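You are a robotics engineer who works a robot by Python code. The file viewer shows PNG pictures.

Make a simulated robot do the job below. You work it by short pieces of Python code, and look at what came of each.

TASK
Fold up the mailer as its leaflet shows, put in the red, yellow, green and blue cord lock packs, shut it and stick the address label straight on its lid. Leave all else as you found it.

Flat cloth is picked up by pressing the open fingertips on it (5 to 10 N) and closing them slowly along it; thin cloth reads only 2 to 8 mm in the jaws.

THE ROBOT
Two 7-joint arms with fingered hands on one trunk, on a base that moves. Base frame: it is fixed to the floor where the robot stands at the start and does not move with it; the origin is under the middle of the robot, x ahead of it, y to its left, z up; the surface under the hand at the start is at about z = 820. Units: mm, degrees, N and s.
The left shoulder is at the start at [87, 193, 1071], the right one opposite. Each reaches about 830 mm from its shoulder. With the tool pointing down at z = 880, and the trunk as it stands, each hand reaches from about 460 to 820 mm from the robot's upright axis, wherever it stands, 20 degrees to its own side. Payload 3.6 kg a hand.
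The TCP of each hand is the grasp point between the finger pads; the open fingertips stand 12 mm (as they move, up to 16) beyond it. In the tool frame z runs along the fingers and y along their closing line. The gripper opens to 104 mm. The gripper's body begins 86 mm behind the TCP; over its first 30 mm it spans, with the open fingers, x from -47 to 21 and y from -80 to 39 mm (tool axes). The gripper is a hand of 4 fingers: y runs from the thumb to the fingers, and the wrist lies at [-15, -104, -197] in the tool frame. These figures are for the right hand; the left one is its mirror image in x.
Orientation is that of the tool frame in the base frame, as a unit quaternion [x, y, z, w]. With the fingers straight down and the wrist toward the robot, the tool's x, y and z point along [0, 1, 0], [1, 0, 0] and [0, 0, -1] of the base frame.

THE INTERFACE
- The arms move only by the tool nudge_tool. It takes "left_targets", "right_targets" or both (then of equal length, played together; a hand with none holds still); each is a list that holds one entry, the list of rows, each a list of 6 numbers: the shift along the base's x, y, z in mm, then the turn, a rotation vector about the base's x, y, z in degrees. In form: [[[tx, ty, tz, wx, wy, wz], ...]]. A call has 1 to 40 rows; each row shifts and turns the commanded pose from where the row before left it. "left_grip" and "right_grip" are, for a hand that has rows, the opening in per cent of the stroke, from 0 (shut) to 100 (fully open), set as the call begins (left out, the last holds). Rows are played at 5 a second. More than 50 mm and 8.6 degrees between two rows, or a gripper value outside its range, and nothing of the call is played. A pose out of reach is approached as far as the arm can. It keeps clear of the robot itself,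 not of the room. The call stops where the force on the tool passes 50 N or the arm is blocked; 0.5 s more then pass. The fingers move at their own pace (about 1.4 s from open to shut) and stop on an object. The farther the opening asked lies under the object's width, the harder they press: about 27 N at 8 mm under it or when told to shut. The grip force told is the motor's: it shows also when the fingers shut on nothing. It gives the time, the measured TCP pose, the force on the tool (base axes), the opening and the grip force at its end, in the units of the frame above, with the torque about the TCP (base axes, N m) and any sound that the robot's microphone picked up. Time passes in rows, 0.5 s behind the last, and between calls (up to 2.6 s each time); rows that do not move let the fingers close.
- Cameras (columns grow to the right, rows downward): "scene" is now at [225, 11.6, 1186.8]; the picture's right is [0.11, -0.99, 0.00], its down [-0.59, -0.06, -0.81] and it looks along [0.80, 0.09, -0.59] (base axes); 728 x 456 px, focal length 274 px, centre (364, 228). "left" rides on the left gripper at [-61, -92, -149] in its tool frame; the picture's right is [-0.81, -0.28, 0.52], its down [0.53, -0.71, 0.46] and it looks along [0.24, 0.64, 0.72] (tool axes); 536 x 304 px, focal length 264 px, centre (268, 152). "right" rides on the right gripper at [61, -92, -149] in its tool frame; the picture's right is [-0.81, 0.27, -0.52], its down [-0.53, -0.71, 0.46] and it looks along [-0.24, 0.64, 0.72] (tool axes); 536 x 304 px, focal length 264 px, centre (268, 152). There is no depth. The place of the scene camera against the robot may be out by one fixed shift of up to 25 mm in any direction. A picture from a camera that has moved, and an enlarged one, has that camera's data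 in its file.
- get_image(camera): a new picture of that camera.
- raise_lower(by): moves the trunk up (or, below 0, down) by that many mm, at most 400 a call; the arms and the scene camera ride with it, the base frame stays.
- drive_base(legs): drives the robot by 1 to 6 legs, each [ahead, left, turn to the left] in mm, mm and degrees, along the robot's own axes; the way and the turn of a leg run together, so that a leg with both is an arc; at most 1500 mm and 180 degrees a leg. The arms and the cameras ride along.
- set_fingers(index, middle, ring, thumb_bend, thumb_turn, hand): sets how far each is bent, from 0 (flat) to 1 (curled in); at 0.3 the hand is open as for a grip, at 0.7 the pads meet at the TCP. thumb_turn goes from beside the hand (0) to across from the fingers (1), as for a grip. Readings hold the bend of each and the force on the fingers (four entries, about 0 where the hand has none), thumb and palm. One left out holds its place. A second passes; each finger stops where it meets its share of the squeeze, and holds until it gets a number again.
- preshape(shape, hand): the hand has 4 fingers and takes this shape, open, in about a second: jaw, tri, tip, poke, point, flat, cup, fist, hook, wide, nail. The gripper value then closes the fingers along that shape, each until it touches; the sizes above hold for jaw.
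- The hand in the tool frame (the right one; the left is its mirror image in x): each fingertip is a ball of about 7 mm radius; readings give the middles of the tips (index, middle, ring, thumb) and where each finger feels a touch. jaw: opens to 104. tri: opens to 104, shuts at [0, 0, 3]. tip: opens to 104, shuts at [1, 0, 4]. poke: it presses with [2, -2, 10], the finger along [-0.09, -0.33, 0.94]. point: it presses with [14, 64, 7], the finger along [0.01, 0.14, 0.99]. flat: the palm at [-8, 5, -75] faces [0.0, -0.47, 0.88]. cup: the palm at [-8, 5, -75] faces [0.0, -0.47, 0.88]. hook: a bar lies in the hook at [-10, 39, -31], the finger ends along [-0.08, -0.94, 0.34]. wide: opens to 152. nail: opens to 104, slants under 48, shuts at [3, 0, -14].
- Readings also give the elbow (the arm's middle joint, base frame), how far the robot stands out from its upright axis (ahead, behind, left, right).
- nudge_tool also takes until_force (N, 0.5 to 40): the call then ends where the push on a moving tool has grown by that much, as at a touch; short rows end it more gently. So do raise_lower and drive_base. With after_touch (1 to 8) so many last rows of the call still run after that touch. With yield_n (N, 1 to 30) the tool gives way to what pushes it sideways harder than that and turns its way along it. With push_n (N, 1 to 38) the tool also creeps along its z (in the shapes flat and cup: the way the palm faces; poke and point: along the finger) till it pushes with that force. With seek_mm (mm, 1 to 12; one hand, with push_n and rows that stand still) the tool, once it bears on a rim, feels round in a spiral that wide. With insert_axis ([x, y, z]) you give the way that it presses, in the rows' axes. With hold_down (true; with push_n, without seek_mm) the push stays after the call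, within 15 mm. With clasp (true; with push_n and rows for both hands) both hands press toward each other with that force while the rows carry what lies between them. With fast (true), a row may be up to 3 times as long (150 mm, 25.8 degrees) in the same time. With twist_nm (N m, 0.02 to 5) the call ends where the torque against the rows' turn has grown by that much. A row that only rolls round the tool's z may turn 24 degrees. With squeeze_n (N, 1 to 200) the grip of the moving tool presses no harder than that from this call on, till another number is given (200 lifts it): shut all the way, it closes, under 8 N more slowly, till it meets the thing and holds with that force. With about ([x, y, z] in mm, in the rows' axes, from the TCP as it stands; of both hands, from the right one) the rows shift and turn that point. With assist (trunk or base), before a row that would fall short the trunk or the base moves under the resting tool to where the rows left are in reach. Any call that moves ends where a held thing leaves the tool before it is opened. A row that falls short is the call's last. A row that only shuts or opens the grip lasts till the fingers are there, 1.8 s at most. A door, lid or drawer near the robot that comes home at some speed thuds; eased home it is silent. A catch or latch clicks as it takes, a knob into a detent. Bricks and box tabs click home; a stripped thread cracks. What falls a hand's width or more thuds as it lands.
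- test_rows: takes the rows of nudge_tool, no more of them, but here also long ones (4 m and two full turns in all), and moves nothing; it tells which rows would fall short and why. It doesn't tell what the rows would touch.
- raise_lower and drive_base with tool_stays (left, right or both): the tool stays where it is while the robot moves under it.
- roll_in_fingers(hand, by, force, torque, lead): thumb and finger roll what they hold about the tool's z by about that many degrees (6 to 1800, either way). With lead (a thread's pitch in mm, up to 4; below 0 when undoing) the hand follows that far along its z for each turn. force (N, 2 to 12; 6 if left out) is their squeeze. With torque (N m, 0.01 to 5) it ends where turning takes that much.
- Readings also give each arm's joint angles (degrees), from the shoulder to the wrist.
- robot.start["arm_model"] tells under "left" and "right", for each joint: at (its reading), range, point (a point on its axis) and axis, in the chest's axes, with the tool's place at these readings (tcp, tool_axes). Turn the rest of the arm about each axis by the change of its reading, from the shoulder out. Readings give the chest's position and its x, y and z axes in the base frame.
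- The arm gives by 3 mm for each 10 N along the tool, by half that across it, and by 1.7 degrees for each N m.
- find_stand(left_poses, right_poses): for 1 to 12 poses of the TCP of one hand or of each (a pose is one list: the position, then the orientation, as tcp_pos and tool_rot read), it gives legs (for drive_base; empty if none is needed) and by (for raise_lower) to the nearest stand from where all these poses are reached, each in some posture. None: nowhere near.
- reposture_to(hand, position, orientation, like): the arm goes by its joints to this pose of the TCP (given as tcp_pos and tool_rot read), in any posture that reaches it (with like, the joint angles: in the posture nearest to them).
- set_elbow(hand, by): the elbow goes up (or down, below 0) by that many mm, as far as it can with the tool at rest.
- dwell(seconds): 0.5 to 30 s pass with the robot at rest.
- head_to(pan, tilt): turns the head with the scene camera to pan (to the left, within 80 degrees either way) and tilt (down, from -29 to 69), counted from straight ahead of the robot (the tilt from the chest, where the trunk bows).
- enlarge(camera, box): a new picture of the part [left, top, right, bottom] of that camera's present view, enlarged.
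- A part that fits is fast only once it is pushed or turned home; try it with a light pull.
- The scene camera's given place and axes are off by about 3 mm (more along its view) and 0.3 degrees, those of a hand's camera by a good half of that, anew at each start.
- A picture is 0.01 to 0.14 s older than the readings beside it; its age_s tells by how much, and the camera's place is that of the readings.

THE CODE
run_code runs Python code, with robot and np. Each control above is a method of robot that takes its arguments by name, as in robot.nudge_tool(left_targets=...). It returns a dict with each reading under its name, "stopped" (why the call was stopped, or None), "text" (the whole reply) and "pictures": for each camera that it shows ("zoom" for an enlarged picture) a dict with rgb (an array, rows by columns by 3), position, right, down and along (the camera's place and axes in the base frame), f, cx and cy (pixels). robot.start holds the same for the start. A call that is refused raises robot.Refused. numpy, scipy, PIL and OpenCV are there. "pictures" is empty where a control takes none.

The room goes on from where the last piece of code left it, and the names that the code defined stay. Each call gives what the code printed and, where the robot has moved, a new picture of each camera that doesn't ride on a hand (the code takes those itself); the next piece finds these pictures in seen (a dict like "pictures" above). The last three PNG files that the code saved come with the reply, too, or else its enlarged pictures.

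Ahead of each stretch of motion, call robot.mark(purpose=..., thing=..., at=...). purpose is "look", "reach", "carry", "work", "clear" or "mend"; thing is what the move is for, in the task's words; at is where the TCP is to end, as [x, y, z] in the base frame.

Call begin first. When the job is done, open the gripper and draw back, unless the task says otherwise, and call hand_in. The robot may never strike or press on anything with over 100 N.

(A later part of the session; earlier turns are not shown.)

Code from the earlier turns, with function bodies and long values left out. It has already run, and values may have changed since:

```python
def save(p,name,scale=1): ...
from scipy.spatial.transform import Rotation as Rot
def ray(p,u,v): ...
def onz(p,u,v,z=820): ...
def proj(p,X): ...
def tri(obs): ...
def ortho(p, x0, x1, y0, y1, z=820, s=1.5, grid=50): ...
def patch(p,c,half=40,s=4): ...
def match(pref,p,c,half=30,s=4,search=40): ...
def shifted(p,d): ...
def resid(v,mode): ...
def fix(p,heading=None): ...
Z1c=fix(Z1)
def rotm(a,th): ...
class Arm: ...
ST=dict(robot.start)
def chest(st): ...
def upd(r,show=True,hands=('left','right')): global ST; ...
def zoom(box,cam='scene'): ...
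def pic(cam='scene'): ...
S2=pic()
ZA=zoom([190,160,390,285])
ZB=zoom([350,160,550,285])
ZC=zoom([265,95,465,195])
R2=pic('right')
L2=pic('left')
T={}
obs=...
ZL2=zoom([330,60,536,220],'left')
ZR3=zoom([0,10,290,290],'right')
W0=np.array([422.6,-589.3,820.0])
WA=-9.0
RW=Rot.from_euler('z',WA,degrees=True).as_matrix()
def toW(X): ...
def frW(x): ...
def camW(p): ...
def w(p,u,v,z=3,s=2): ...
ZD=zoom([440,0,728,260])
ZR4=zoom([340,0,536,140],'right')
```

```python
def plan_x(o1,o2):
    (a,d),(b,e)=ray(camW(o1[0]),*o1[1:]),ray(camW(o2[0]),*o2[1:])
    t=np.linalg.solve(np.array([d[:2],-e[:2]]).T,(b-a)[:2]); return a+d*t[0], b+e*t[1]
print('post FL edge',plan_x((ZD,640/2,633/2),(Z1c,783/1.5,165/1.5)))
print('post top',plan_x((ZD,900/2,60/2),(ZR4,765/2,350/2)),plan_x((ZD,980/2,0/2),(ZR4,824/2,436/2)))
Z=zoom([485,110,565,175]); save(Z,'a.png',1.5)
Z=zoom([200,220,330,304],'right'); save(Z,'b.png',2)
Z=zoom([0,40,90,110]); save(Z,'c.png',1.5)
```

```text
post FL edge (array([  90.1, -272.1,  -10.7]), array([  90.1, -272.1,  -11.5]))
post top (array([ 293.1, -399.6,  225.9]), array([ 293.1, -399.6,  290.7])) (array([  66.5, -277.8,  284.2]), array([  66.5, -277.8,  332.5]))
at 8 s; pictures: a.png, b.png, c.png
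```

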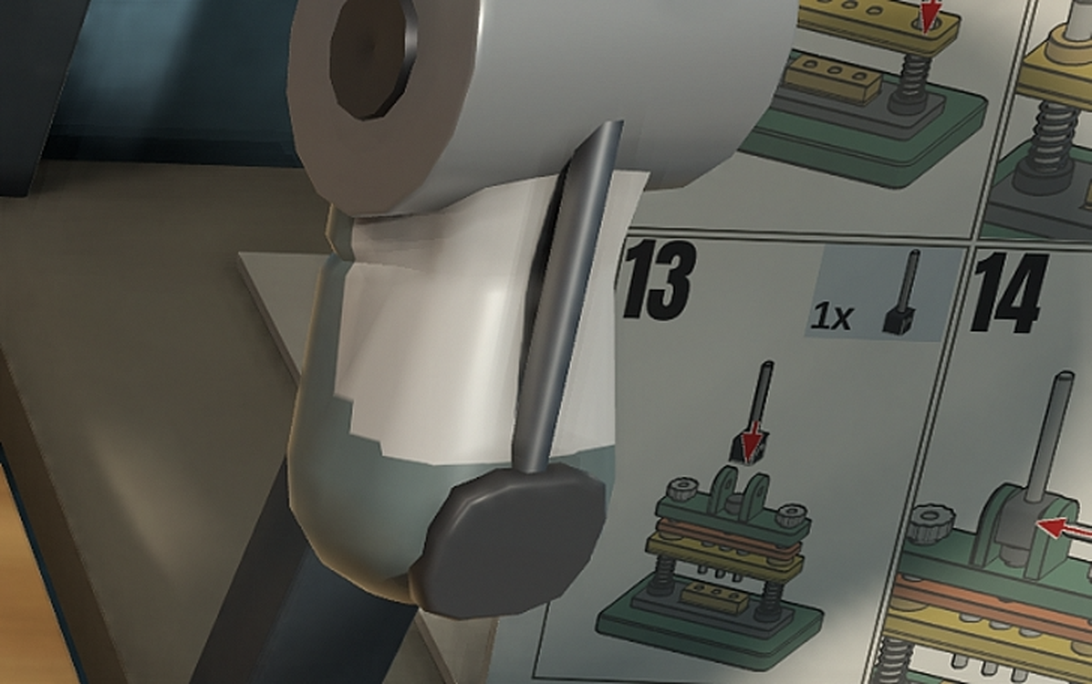

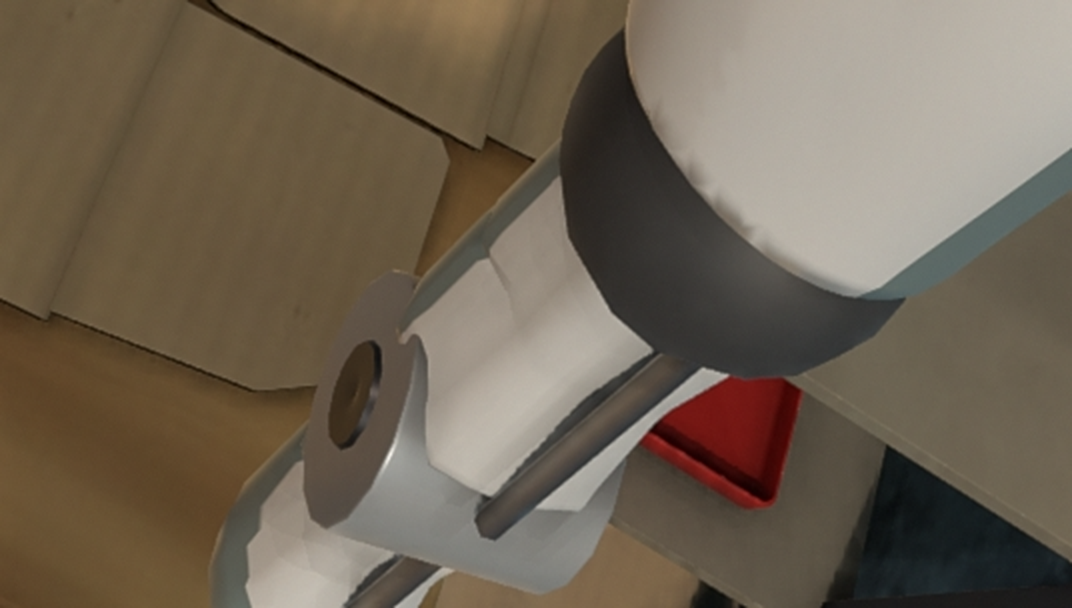

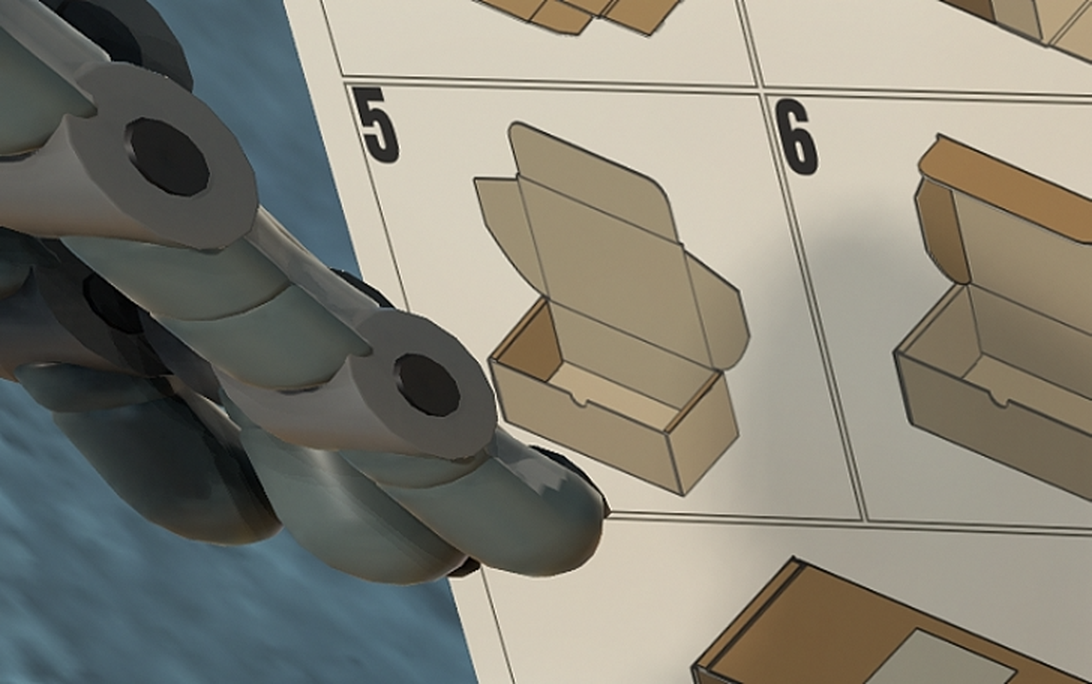

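```python
B0=np.array([[0,1,0],[1,0,0],[0,0,-1.]]).T
def ori(yaw=0,pitch=0,roll=0):
    # W frame; pitch>0: tool z leans toward the hand's forward; roll>0: tool z leans to the hand's left
    return (Rot.from_euler('z',yaw,degrees=True)*Rot.from_euler('x',roll,degrees=True)*Rot.from_euler('y',-pitch,degrees=True)).as_matrix()@B0
def pose(h):
    return toW(ST[h+'_tcp_pos']), RW.T@Rot.from_quat(ST[h+'_tool_rot']).as_matrix()
def ypr(R):
    e=Rot.from_matrix(R@B0.T).as_euler('ZXY',degrees=True); return np.array([e[0],-e[2],e[1]])
def tips(h):
    p,R=pose(h); return p+np.array(ST[h+'_fingertips'])@R.T
def rep(r=None,hands=('left','right')):
    if r is not None:
        known=set(robot.start.keys())
        print('t',r.get('time_s'),'stopped:',r.get('stopped'),{k:v for k,v in r.items() if k not in known})
        for l in r['text'].split('\n'):
            if l.split(':')[0] not in r: print('  >',l)
    for h in hands:
        p,R=pose(h)
        print(' ',h,'p',p,'ypr',ypr(R),'F',np.array(ST[h+'_contact_force'])@RW,'w',ST[h+'_gripper_width'],'ff',ST[h+'_finger forces'],'q',np.round(ST[h+'_joint angles']).astype(int).tolist())
        print('     tips',np.round(tips(h),1).tolist())
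def interp(start,wps,step=35,astep=6.5,ease=True,n=None):
    # smooth path through waypoints [(p,R),...]; returns dense poses, one per row
    P=[start]+list(wps); cost=[0]
    for a,b in zip(P[:-1],P[1:]):
        cost.append(cost[-1]+max(np.linalg.norm(np.array(b[0])-a[0])/step,np.degrees(Rot.from_matrix(b[1]@a[1].T).magnitude())/astep,1e-6))
    cost=np.array(cost); C=cost[-1]
    if n is None: n=max(1,int(np.ceil(C+(1.5 if ease and C>1.5 else 0))))
    wts=np.ones(n)
    if ease and n>=4: wts[0]=.5;wts[-1]=.35;wts[-2]=.75
    s=np.cumsum(wts)/wts.sum()*C
    out=[]
    for x in s:
        i=min(max(np.searchsorted(cost,x-1e-9)-1,0),len(P)-2); f=(x-cost[i])/(cost[i+1]-cost[i])
        a,b=P[i],P[i+1]
        out.append((np.array(a[0])+(np.array(b[0])-a[0])*f,Rot.from_rotvec(Rot.from_matrix(b[1]@a[1].T).as_rotvec()*f).as_matrix()@a[1]))
    return out
def torows(start,poses):
    rows=[];a=start
    for b in poses:
        rows.append([float(x) for x in np.r_[RW@(np.array(b[0])-a[0]),RW@Rot.from_matrix(b[1]@a[1].T).as_rotvec(degrees=True)]]); a=b
    return rows
def plan(left=None,right=None,start=None,hold=0,**kw):
    d={h:w_ for h,w_ in (('left',left),('right',right)) if w_ is not None}
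    st={h:(start or {}).get(h,pose(h)) for h in d}
    if 'n' not in kw: kw['n']=max(len(interp(st[h],d[h],**kw)) for h in d)
    return {h+'_targets':[torows(st[h],interp(st[h],d[h],**kw))+[[0.]*6]*hold] for h in d}
def test(**kw):
    r=robot.test_rows(**plan(**kw)); print(r['text']); return r
def go(left=None,right=None,start=None,hold=0,step=35,astep=6.5,ease=True,n=None,quiet=False,**kw):
    k=dict(step=step,astep=astep,ease=ease); 
    if n: k['n']=n
    r=upd(robot.nudge_tool(**plan(left,right,start,hold,**k),**kw))
    if not quiet: rep(r,[h for h,x in (('left',left),('right',right)) if x is not None])
    return r
def mark(purpose,thing,pW): robot.mark(purpose=purpose,thing=thing,at=[round(float(x),1) for x in frW(pW)])
def V(*a): return np.array(a,float)
rep()
test(left=[(V(20,120,130),ori(-60)),(V(25,55,30),ori(-75))],right=[(V(-150,-70,40),ori(0,10))])
```

```text
left p [-104.4  354.5  222.9] ypr [-0.7 -0.   0. ] F [0.4 0.3 0.2] w 103.7 ff [0.1, 0.0, 0.0, 0.0, 0.1, 0.0] q [90, 64, -9, 118, 73, -111, 31]
     tips [[-47.1, 347.5, 220.2], [-45.4, 365.3, 218.8], [-43.8, 381.9, 223.2], [-163.5, 355.0, 220.5]]
  right p [-162.3  -82.7  255.4] ypr [-0.5  0.1 -0.1] F [ 0.7 -0.1  0.6] w 103.4 ff [0.0, 0.0, 0.1, 0.0, 0.0, 0.0] q [137, 39, -57, 130, -94, 115, -95]
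     tips [[-104.2, -77.7, 252.2], [-103.3, -94.5, 251.3], [-104.2, -111.2, 255.2], [-221.2, -82.1, 253.4]]
right hand would fall short: row 8, 9, 10, 11, 12, 13, 15 (row 8: joint 4 at its end (1 is at the shoulder); short by 16.0 mm and 1.0 degrees; the last pose is in reach with the trunk moved by 100.0 mm; with assist the robot looks for a place from which the rows are in reach)
left fingertips at the last pose, as now bent (base frame): [[457.0, -598.0, 847.0], [474.0, -597.0, 846.0], [491.0, -596.0, 850.0], [450.0, -481.0, 848.0]]
right fingertips at the last pose, as now bent (base frame): [[320.0, -638.0, 867.0], [318.0, -655.0, 867.0], [315.0, -672.0, 871.0], [205.0, -626.0, 848.0]]
at 8 s; pictures: scene
```

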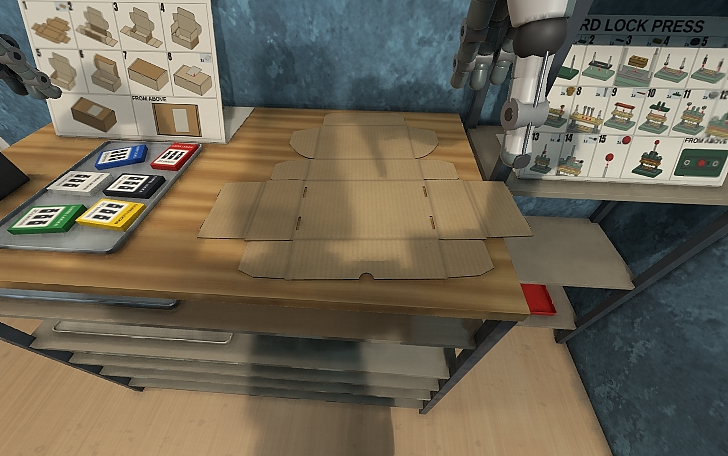

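```python
mark('reach','mailer',(25,60,60))
r=upd(robot.preshape(shape='nail',hand='right'))
go(left=[(V(0,170,150),ori(-50)),(V(25,60,45),ori(-80))],right=[(V(-135,-75,215),ori(0,0))],left_grip=75,right_grip=30)
Z=zoom([380,60,580,260]); save(Z,'a.png',1.5)
save(pic('right'),'b.png',2); save(pic('left'),'c.png',2)
```

```text
t 12.6 stopped: None {"left joints allow a turn about the tool's z of": [50.0, -200.0], "right joints allow a turn about the tool's z of": [290.0, -60.0]}
  left p [25.9 59.6 44. ] ypr [-80.2  -0.2   0.2] F [-0.4 -0.1 -0.7] w 77.3 ff [0.0, 0.1, 0.0, 0.1, 0.1, 0.0] q [97, 22, -43, 77, 78, -87, -39]
     tips [[27.3, 13.2, 39.4], [44.7, 15.4, 40.5], [59.6, 17.9, 44.2], [17.9, 105.0, 41.3]]
  right p [-135.7  -76.4  214.7] ypr [-0.1 -0.1 -0.1] F [ 1.2  0.1 -1.4] w 31.7 ff [0.0, 0.0, 0.0, 0.0, 0.0, 0.0] q [144, 43, -74, 130, -98, 100, -96]
     tips [[-113.1, -74.6, 229.0], [-140.1, -85.0, 261.5], [-143.1, -101.9, 269.7], [-159.9, -74.6, 229.9]]
at 13 s; pictures: scene, a.png, b.png, c.png
```

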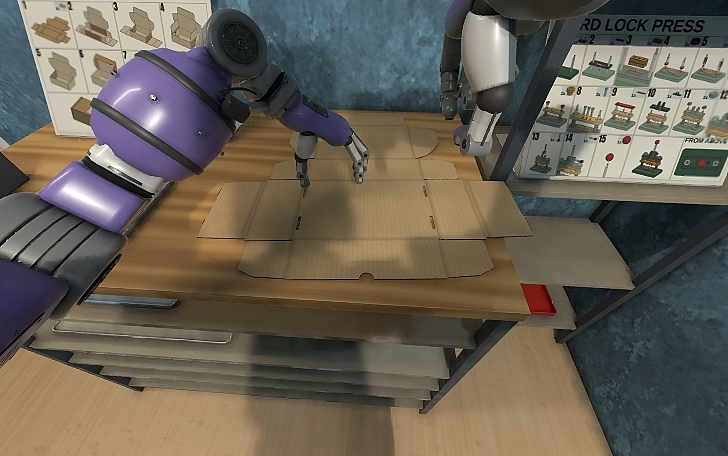

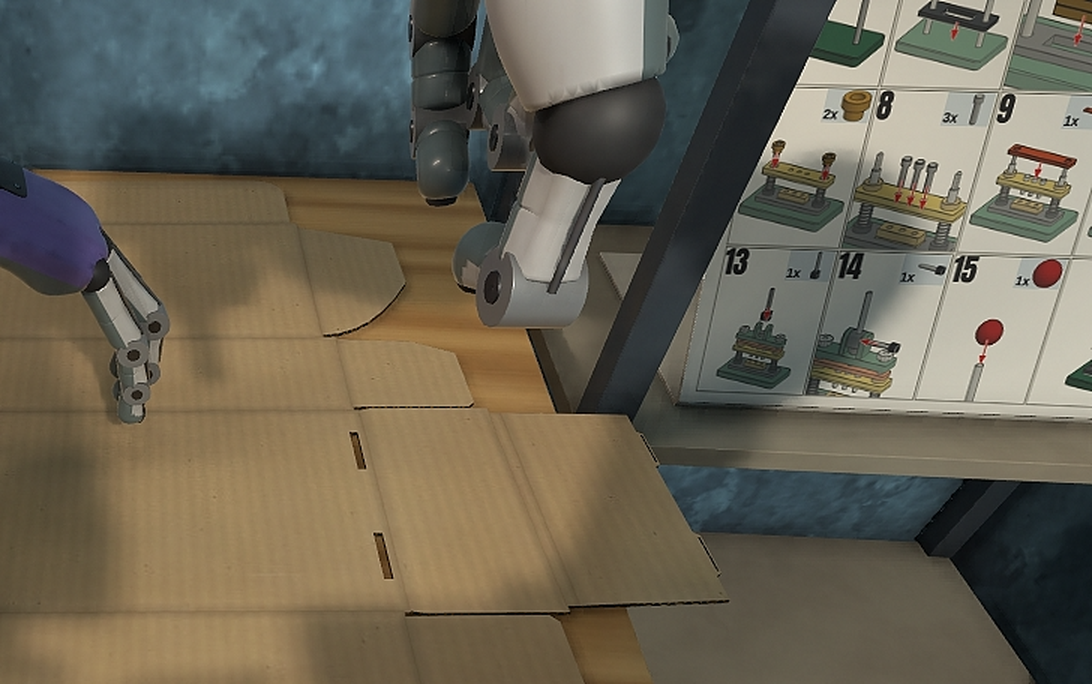

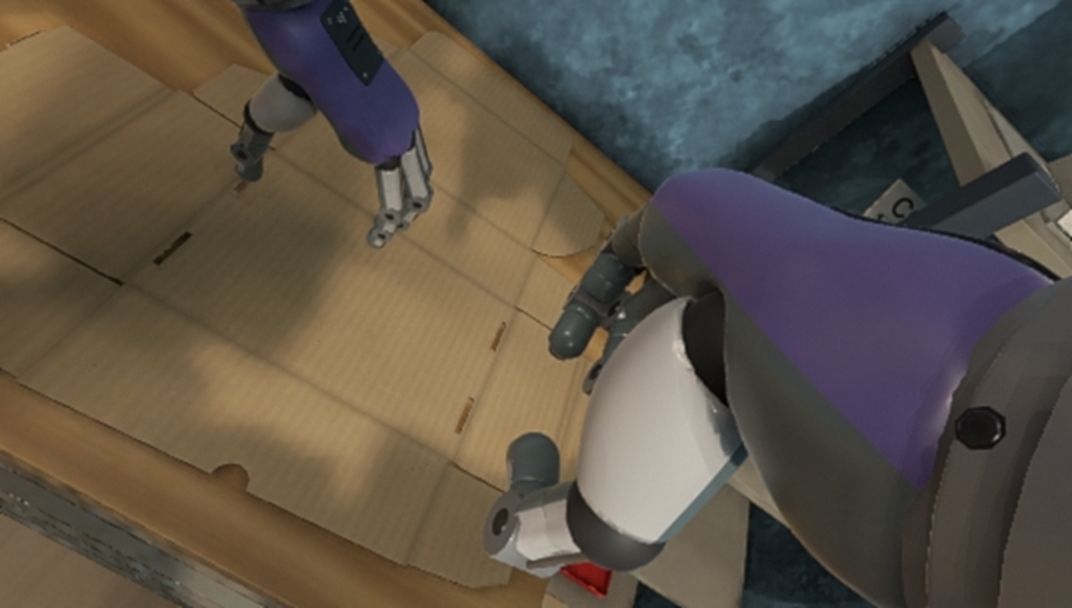

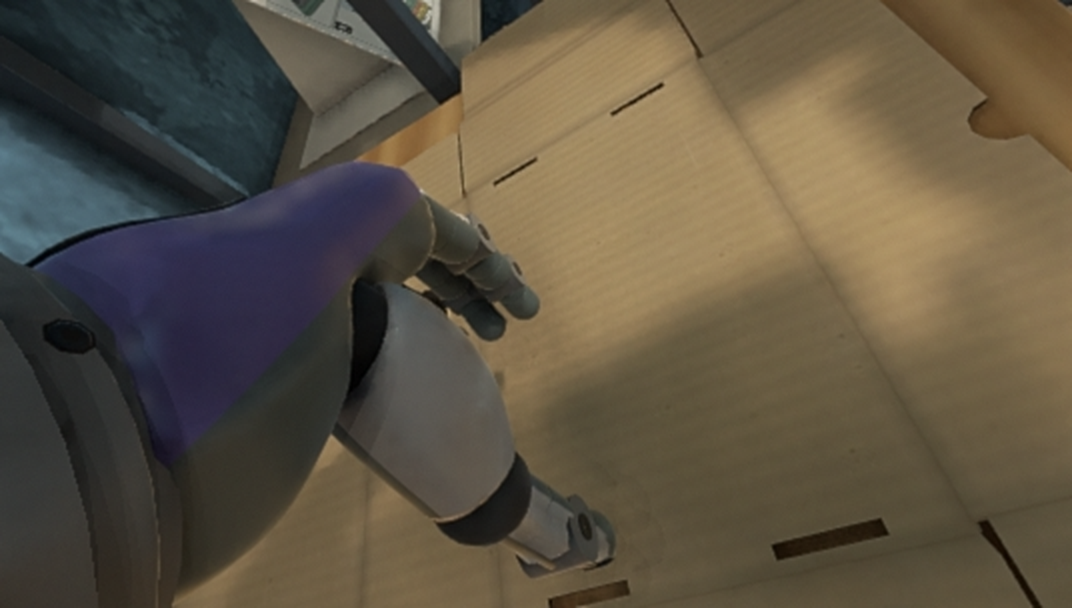

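```python
Rr=pic('right'); p,R=pose('right')
X,res=tri([(camW(Z),492/1.5,288/1.5),(camW(Rr),500/2,517/2)]); print((X-p)@R,res)
print(ST['right_fingertips'],ST['right_bend'])
Z2=zoom([440,100,510,165]); save(Z2,'a.png',1.5)
Z3=zoom([225,150,325,304],'right'); save(Z3,'b.png',2)
print(proj(camW(Z2),tips('right'))*1.5, proj(camW(Z3),tips('right'))*2)
```

```text
[  6.7 -44.9 -21.7] [array([-1. ,  0.2]), array([0.5, 0.3])]
[[1.8, 22.6, -14.3], [-8.7, -4.4, -46.8], [-25.6, -7.4, -55.0], [1.7, -24.2, -15.2]] [0.7, 0.93, 0.95, 0.5, 1.0]
[[ 265.6  131. ]
 [ 588.1 -136.6]
 [ 875.  -243.2]
 [ 401.   398.1]] [[561.7  78.9]
 [703.1 168.5]
 [832.4 226.3]
 [490.1 315.5]]
at 13 s; pictures: a.png, b.png
```

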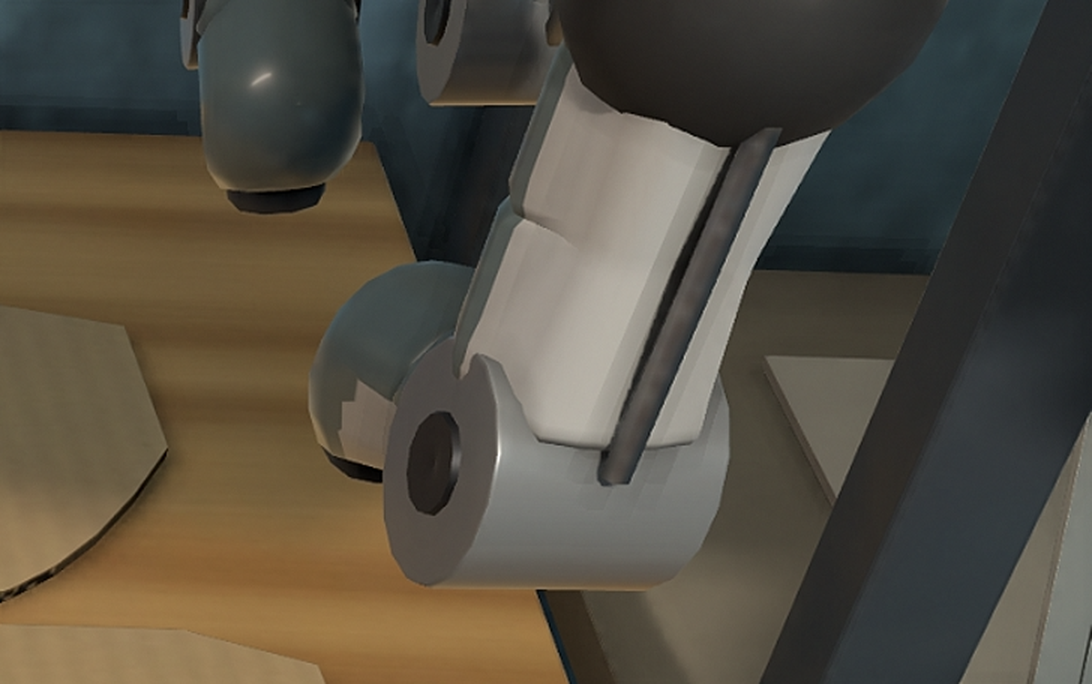

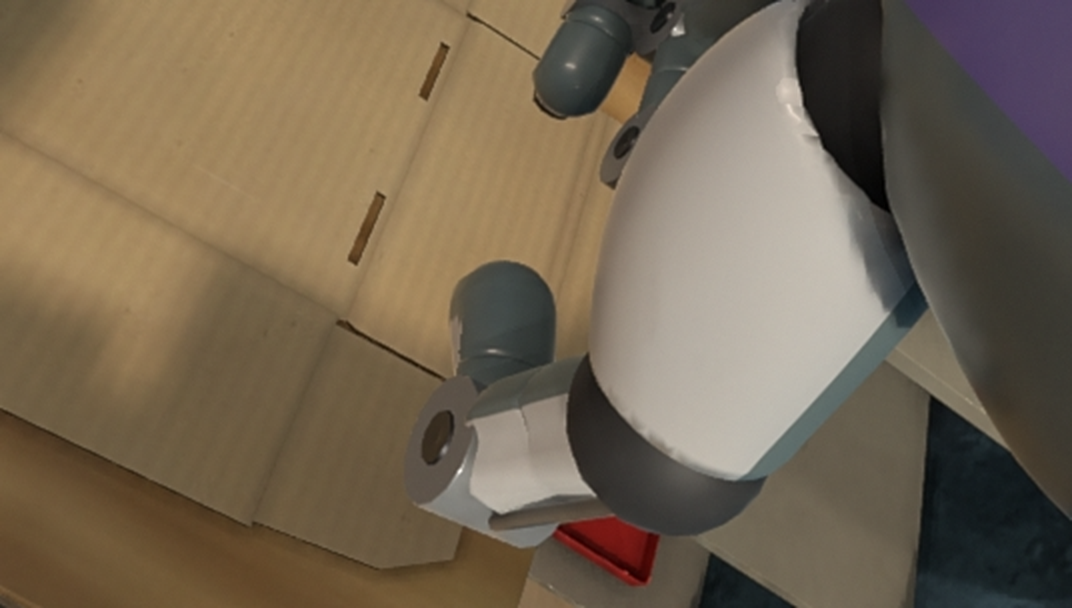

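```python
def tipat(h,i,X,R): return (np.array(X,float)-R@np.array(ST[h+'_fingertips'][i]),R)
mark('reach','mailer front wall',(-140,-55,5))
Rs=ori(0,7)
a=tipat('right',3,(-163,-50,120),ori(0,0)); b=tipat('right',3,(-167,-50,18),Rs)
go(left=[(V(25,50,19),ori(-80,-1))],right=[a,b])
mark('work','mailer floor',(25,50,14))
r=upd(robot.nudge_tool(left_targets=[[[0]*6]*6],push_n=14,hold_down=True)); rep(r,['left'])
mark('reach','mailer front wall',(-140,-55,-5))
p,R=pose('right')
go(right=[(p+V(0,0,-14),R)],n=7,ease=False,until_force=2)
```

```text
t 14.6 stopped: None {"left joints allow a turn about the tool's z of": [50.0, -110.0], "right joints allow a turn about the tool's z of": [280.0, -70.0]}
  left p [24.9 50.6 20.5] ypr [-80.1  -0.7  -0.2] F [-0.5 -0.3 -1.2] w 77.3 ff [0.0, 0.0, 0.1, 0.0, 0.0, 0.0] q [95, 21, -44, 76, 76, -85, -39]
     tips [[26.4, 4.2, 15.6], [43.8, 6.5, 16.5], [58.7, 9.0, 20.1], [16.7, 96.0, 18.2]]
  right p [-141.7  -51.5    5.9] ypr [-0.   6.8  0.1] F [0.3 0.  0.9] w 31.7 ff [0.1, 0.1, 0.0, 0.1, 0.0, 0.1] q [120, 39, -101, 142, -146, 96, -76]
     tips [[-120.9, -49.7, 22.8], [-151.4, -60.4, 53.2], [-155.6, -77.1, 59.6], [-167.5, -49.8, 18.1]]
t 16.0 stopped: None {'left_mean force': [-0.52, 0.37, 8.89], 'left_still pressing with': 14, 'left_touch': [[-9.2, 50.3, 11.2], [9.6, 45.5, 11.4], None, [-4.6, -52.7, 10.9]], 'right_mean force': [-0.02, 0.07, -0.11], "left joints allow a turn about the tool's z of": [50.0, -190.0]}
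  left p [24.7 49.4 13.7] ypr [-80.1   0.2   0.2] F [-0.9  0.5 12.7] w 76.3 ff [0.6, 10.6, 0.1, 0.1, 2.1, 0.0] q [94, 21, -44, 76, 76, -84, -40]
     tips [[26.2, 2.9, 9.5], [43.9, 6.8, 11.0], [58.4, 7.8, 14.3], [16.7, 95.6, 10.8]]
t 18.0 stopped: stopped in row 7 (right hand): the force on the tool changed by as much as was asked; the commanded pose now lies on the row's line, as far along as the tool got {'left_still pressing with': 14, 'left_touch': [None, [8.5, 45.9, 12.3], None, [-3.3, -52.7, 11.7]], "right joints allow a turn about the tool's z of": [280.0, -70.0], 'stopped in row 7 (right hand)': "the force on the tool changed by as much as was asked; the commanded pose now lies on the row's line, as far along as the tool got"}
  right p [-142.1  -51.2   -3.9] ypr [-0.   6.8 -0. ] F [ 1.1 -0.4  0.4] w 31.7 ff [0.2, 0.1, 0.0, 0.0, 0.3, 0.0] q [118, 38, -103, 141, -148, 95, -76]
     tips [[-121.4, -49.4, 13.0], [-151.8, -60.0, 43.4], [-156.0, -76.7, 49.9], [-168.8, -50.0, 7.4]]
at 18 s; pictures: scene
```

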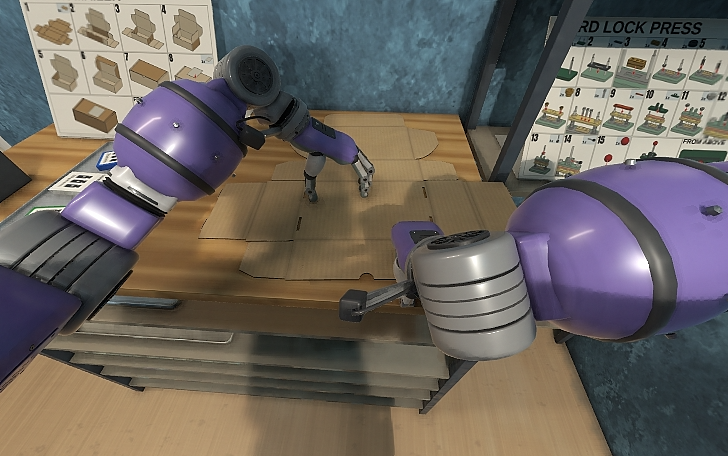

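```python
mark('work','mailer front wall',(-126,-51,-5))
p,R=pose('right')
go(right=[(p+V(2,0,-1.2),R),(p+V(17,0,-1.2),R)],n=8,ease=False,until_force=6)
Z3=zoom([200,130,350,304],'right'); save(Z3,'a.png',2)
save(pic('left'),'b.png',2)
```

```text
t 20.0 stopped: stopped in row 7 (right hand): the force on the tool changed by as much as was asked; the commanded pose now lies on the row's line, as far along as the tool got {'left_still pressing with': 14, 'left_touch': [None, [9.6, 46.6, 10.4], None, [-3.9, -52.5, 10.9]], 'right_touch': [None, None, None, [-1.6, -24.1, -7.2]], "right joints allow a turn about the tool's z of": [280.0, -70.0], 'stopped in row 7 (right hand)': "the force on the tool changed by as much as was asked; the commanded pose now lies on the row's line, as far along as the tool got"}
  right p [-133.5  -50.7   -4.4] ypr [-0.   6.8 -0. ] F [-0.9 -0.   1.9] w 32.2 ff [0.0, 0.1, 0.0, 0.0, 3.6, 0.0] q [119, 39, -102, 140, -148, 93, -77]
     tips [[-112.7, -48.9, 12.5], [-143.1, -59.6, 42.9], [-147.3, -76.3, 49.4], [-159.8, -49.3, 6.8]]
at 20 s; pictures: scene, a.png, b.png
```

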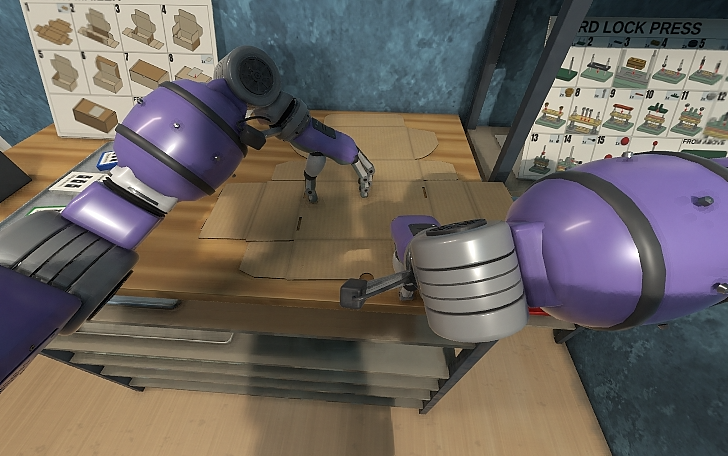

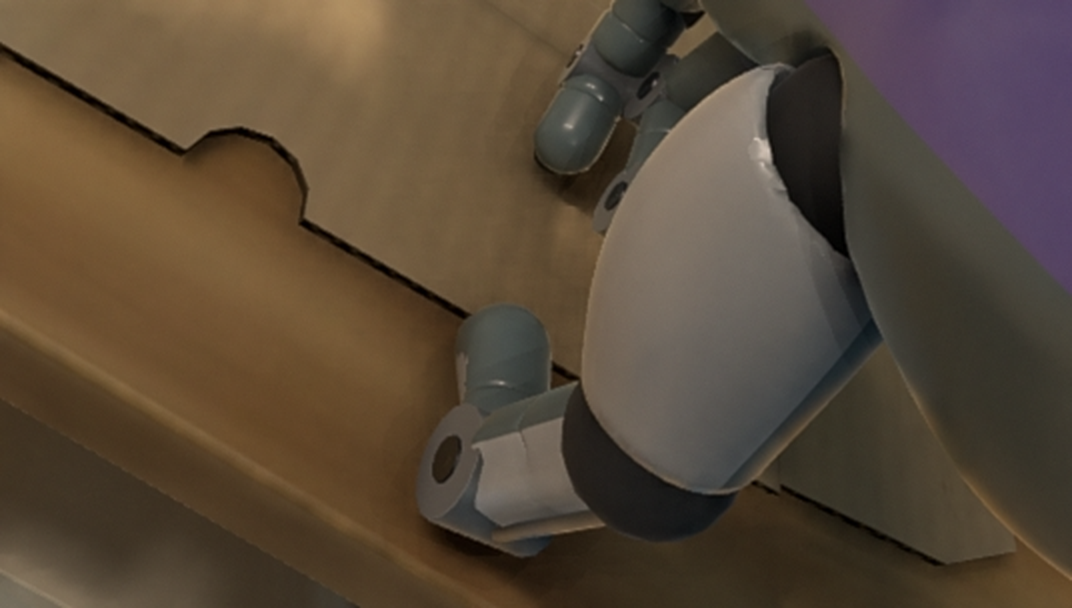

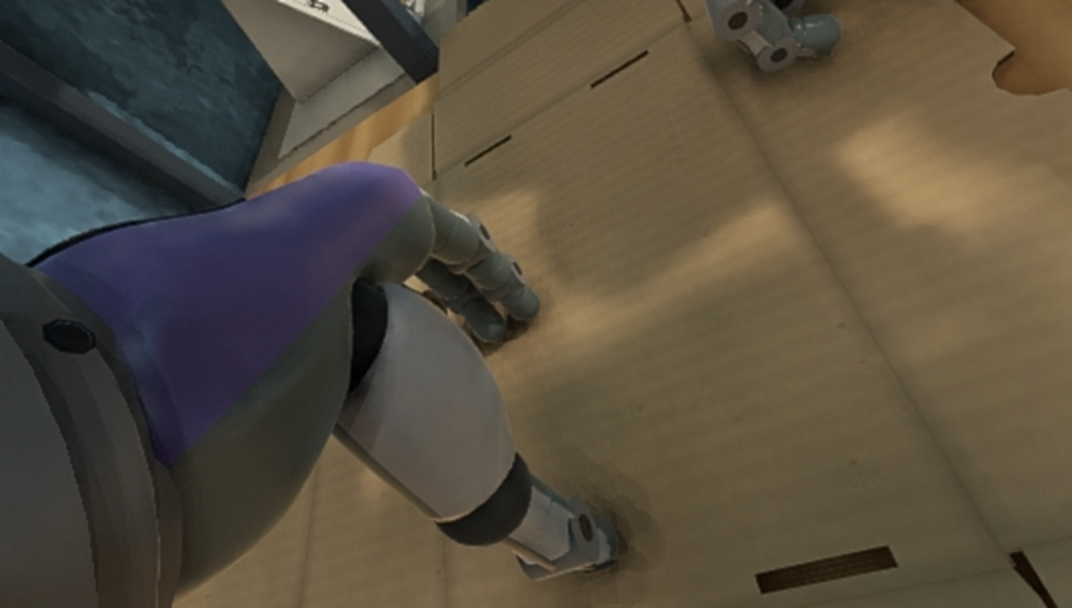

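```python
mark('work','mailer front wall',(-125,-51,14))
p,R=pose('right')
go(right=[(p+V(3.5,0,0),R)],n=2,ease=False,hold=1)
go(start={'right':(p+V(3.5,0,0),R)},right=[(p+V(4.2,0,4),R),(p+V(5.2,0,9),R),(p+V(8.5,0,18),R)],n=5,ease=False,hold=2)
Z3=zoom([200,130,350,304],'right'); save(Z3,'a.png',2)
save(pic('left'),'b.png',2)
```

```text
t 20.9 stopped: None {'left_still pressing with': 14, 'left_touch': [None, [11.0, 48.1, 12.5], None, [-3.8, -51.7, 11.4]], 'right_touch': [None, None, None, [-2.1, -22.9, -7.0]], "right joints allow a turn about the tool's z of": [280.0, -70.0]}
  right p [-130.7  -49.5   -3.8] ypr [0.1 6.6 0.1] F [-5.8 -1.3  5.5] w 32.6 ff [0.1, 0.0, 0.0, 0.0, 9.7, 0.1] q [119, 39, -102, 139, -147, 92, -77]
     tips [[-109.8, -47.8, 13.0], [-140.1, -58.5, 43.5], [-144.3, -75.3, 49.9], [-155.9, -46.9, 8.5]]
t 23.5 stopped: None {'left_mean force': [0.95, 0.12, 14.16], 'left_still pressing with': 14, 'left_touch': [[-10.5, 41.9, 11.9], [7.8, 43.4, 12.0], None, [-3.3, -42.1, 12.0]], 'right_mean force': [0.09, -0.24, -0.08], "right joints allow a turn about the tool's z of": [280.0, -70.0]}
  right p [-125.3  -49.9   11.9] ypr [-0.   6.8  0.1] F [ 0.6 -0.3  0.2] w 31.7 ff [0.0, 0.1, 0.0, 0.0, 0.0, 0.0] q [120, 39, -100, 139, -144, 92, -78]
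     tips [[-104.6, -48.1, 28.8], [-135.0, -58.9, 59.2], [-139.2, -75.6, 65.6], [-149.8, -47.2, 23.6]]
at 24 s; pictures: scene, a.png, b.png
```

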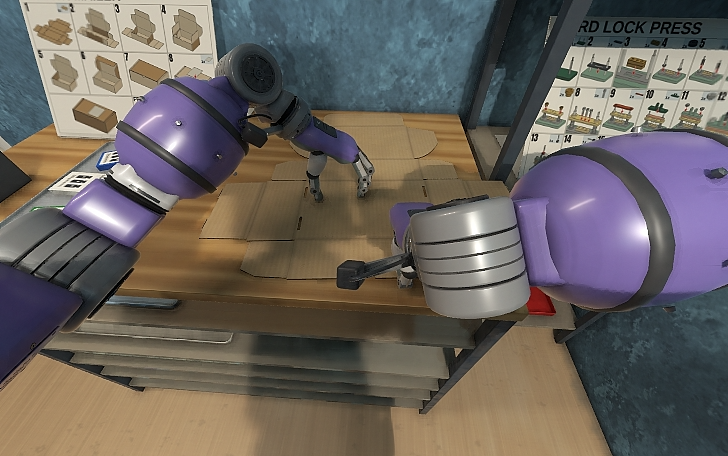

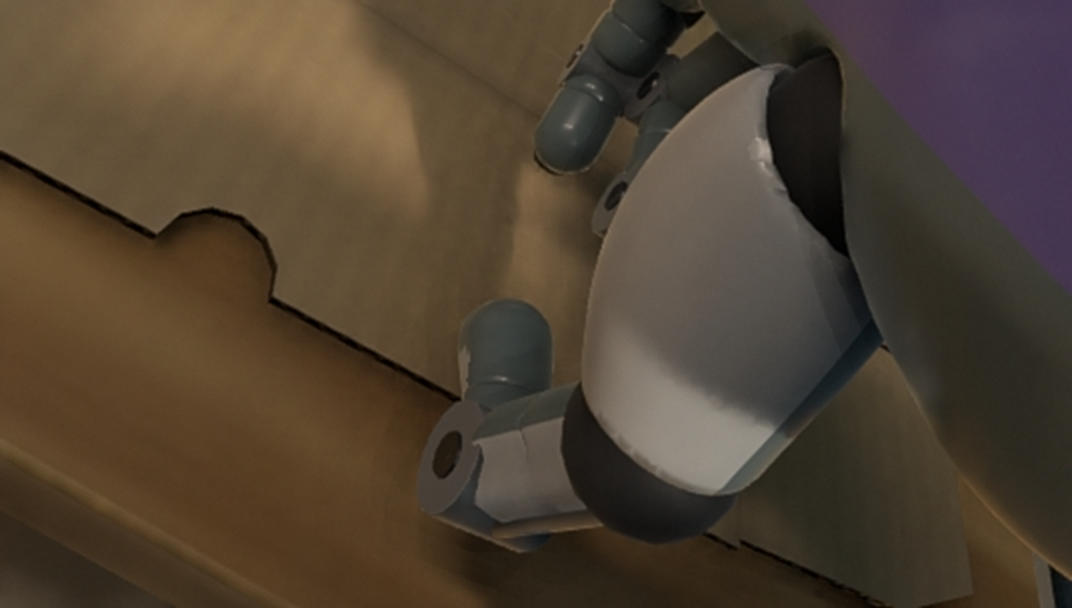

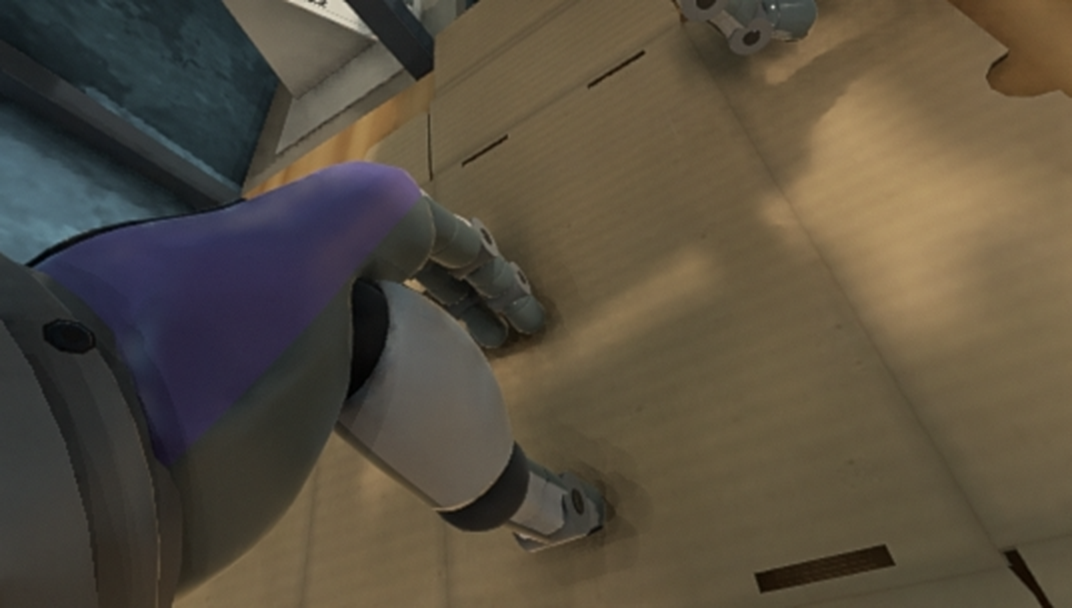

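```python
rep(None,['left'])
mark('mend','mailer front wall',(-132,-50,12))
p,R=pose('right')
go(right=[(V(-132,-50,24),ori(0,7))],n=4,hold=3,right_grip=55)
print(ST['right_fingertips'])
Z3=zoom([200,130,350,304],'right'); save(Z3,'a.png',2)
```

```text
left p [25.7 50.2 14.4] ypr [-79.6  -0.2   0. ] F [ 0.4  0.5 16.5] w 69.9 ff [4.5, 3.4, 0.0, 0.0, 8.3, 0.0] q [94, 21, -44, 76, 76, -84, -40]
     tips [[26.6, 11.1, 10.4], [44.4, 9.9, 10.5], [59.8, 8.9, 14.5], [19.1, 86.6, 10.6]]
t 25.2 stopped: None {'left_mean force': [-0.14, 2.94, 14.21], 'left_still pressing with': 14, 'left_touch': [[-9.7, 43.5, 11.9], None, None, [-3.2, -51.9, 11.6]], 'right_mean force': [-0.43, 0.13, -0.19], "right joints allow a turn about the tool's z of": [280.0, -70.0]}
  right p [-130.4  -50.8   24.9] ypr [-0.   7.2  0.2] F [-0.1 -0.6  0. ] w 56.8 ff [0.0, 0.1, 0.1, 0.0, 0.0, 0.0] q [122, 39, -99, 141, -143, 94, -78]
     tips [[-95.8, -51.0, 36.6], [-140.4, -59.8, 72.1], [-144.6, -76.6, 78.5], [-167.5, -50.5, 28.5]]
[[-0.1, 35.8, -7.3], [-8.9, -4.0, -48.1], [-25.6, -7.4, -55.0], [0.3, -36.4, -8.2]]
at 25 s; pictures: scene, a.png
```

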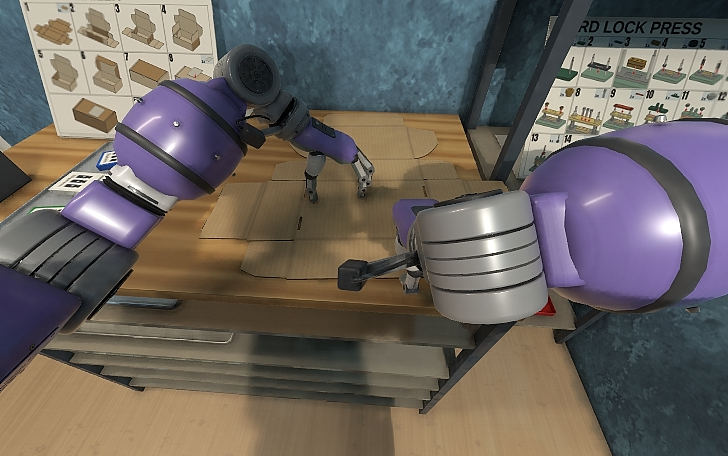

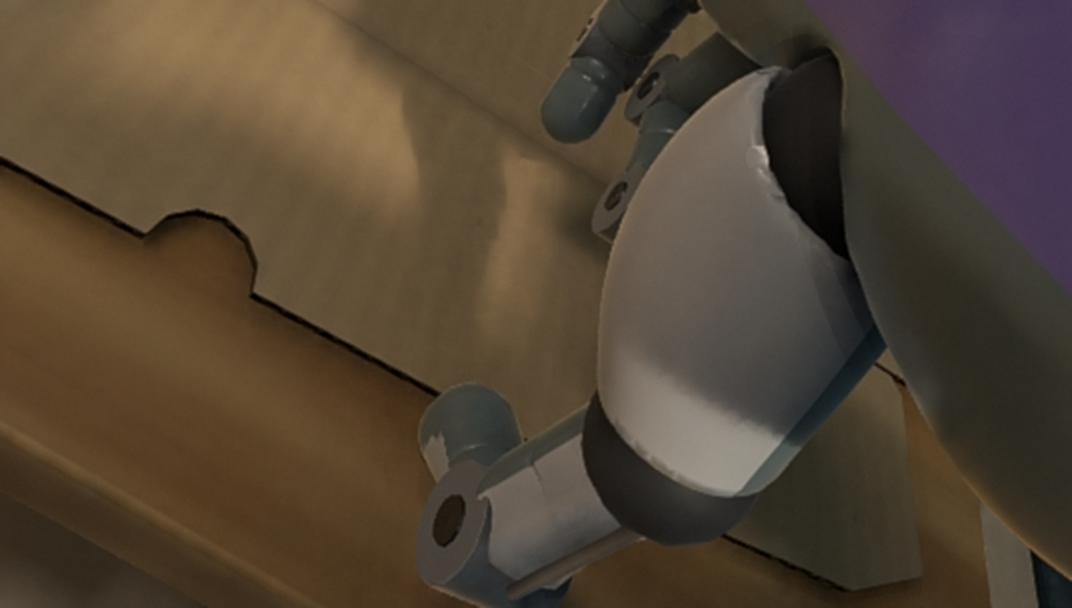

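```python
mark('work','mailer front wall',(-118,-50,8))
go(right=[(V(-119,-50,20),ori(0,5))],n=3,hold=2,right_grip=75)
print(ST['right_fingertips']); 
p,R=pose('right'); t=tips('right')[3]
go(right=[(p+V(-165-t[0],0,5-t[2]),R)],n=7,ease=False,until_force=1.5)
rep(None,['left'])
Z3=zoom([180,150,330,304],'right'); save(Z3,'a.png',2)
print(w(Z3,0,0))
```

```text
t 26.2 stopped: stopped in row 4 (left hand): the held thing left the tool; the commanded pose is now the measured one {'left_still pressing with': 14, 'left_touch': [None, [8.3, 45.2, 11.9], None, [-3.1, -53.0, 11.5]], "right joints allow a turn about the tool's z of": [280.0, -70.0], 'stopped in row 4 (left hand)': 'the held thing left the tool; the commanded pose is now the measured one'}
  right p [-122.7  -49.4   21.1] ypr [ 0.1  5.5 -0.1] F [ 0.   0.6 -0.5] w 76.1 ff [0.0, 0.0, 0.1, 0.0, 0.1, 0.0] q [122, 39, -98, 138, -141, 92, -80]
     tips [[-76.8, -49.2, 21.9], [-131.3, -58.3, 68.6], [-135.3, -75.0, 75.2], [-169.0, -50.8, 13.1]]
[[0.1, 45.7, 3.6], [-8.9, -4.0, -48.1], [-25.6, -7.4, -55.0], [-1.3, -46.9, 3.5]]
t 27.9 stopped: stopped in row 6 (right hand): the force on the tool changed by as much as was asked; the commanded pose now lies on the row's line, as far along as the tool got {'left_still pressing with': 14, 'left_touch': [None, [8.3, 46.1, 12.3], None, [-3.9, -53.2, 11.3]], "right joints allow a turn about the tool's z of": [280.0, -70.0], 'stopped in row 6 (right hand)': "the force on the tool changed by as much as was asked; the commanded pose now lies on the row's line, as far along as the tool got"}
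  right p [-121.7  -50.7   16.1] ypr [ 0.1  5.5 -0.1] F [-0.3 -0.1 -0.1] w 76.6 ff [0.1, 0.1, 0.0, 0.1, 0.1, 0.0] q [121, 39, -99, 138, -142, 92, -80]
     tips [[-75.8, -50.5, 16.9], [-130.3, -59.5, 63.6], [-134.3, -76.2, 70.2], [-168.0, -52.0, 8.1]]
  left p [24.7 49.9 13.8] ypr [-79.5   0.7   0.2] F [-0.2  3.2 15. ] w 77.5 ff [0.1, 13.9, 0.0, 0.0, 1.3, 0.0] q [94, 21, -43, 76, 76, -83, -40]
     tips [[27.7, 2.5, 10.9], [44.3, 7.7, 10.3], [58.9, 8.6, 14.8], [16.6, 97.1, 9.9]]
[-133.2   46.6    3. ]
at 28 s; pictures: scene, a.png
```

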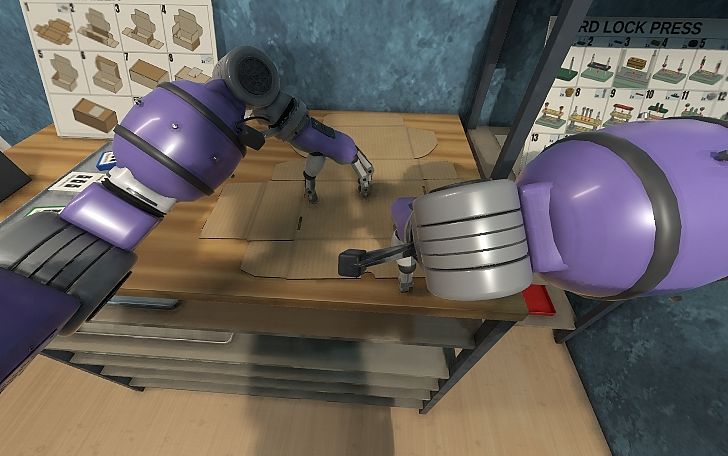

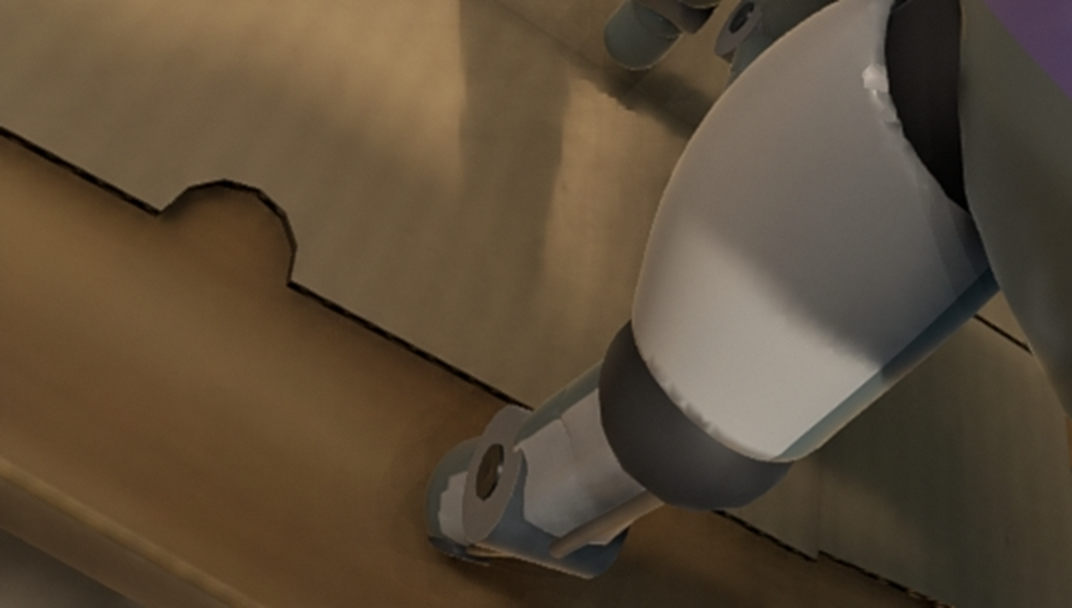

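```python
p,R=pose('right')
go(right=[(p+V(5,0,-0.7),R),(p+V(15,0,-0.7),R)],n=8,ease=False,until_force=5)
print(ST['right_fingertips'])
Z3=zoom([180,150,330,304],'right'); save(Z3,'a.png',2)
```

```text
t 29.9 stopped: None {'left_still pressing with': 14, 'left_touch': [None, [7.9, 45.6, 12.5], None, None], 'right_touch': [None, None, None, [1.7, -47.5, 9.1]], "right joints allow a turn about the tool's z of": [280.0, -60.0]}
  right p [-107.2  -50.3   15.7] ypr [ 0.1  5.5 -0.1] F [-0.7 -0.   0.6] w 75.4 ff [0.0, 0.0, 0.0, 0.0, 1.2, 0.0] q [121, 39, -99, 135, -141, 89, -82]
     tips [[-61.3, -50.1, 16.5], [-115.8, -59.1, 63.2], [-119.8, -75.8, 69.8], [-155.3, -50.7, 8.3]]
[[0.1, 45.7, 3.6], [-8.9, -4.0, -48.1], [-25.6, -7.4, -55.0], [-0.4, -48.6, 2.7]]
at 30 s; pictures: scene, a.png
```

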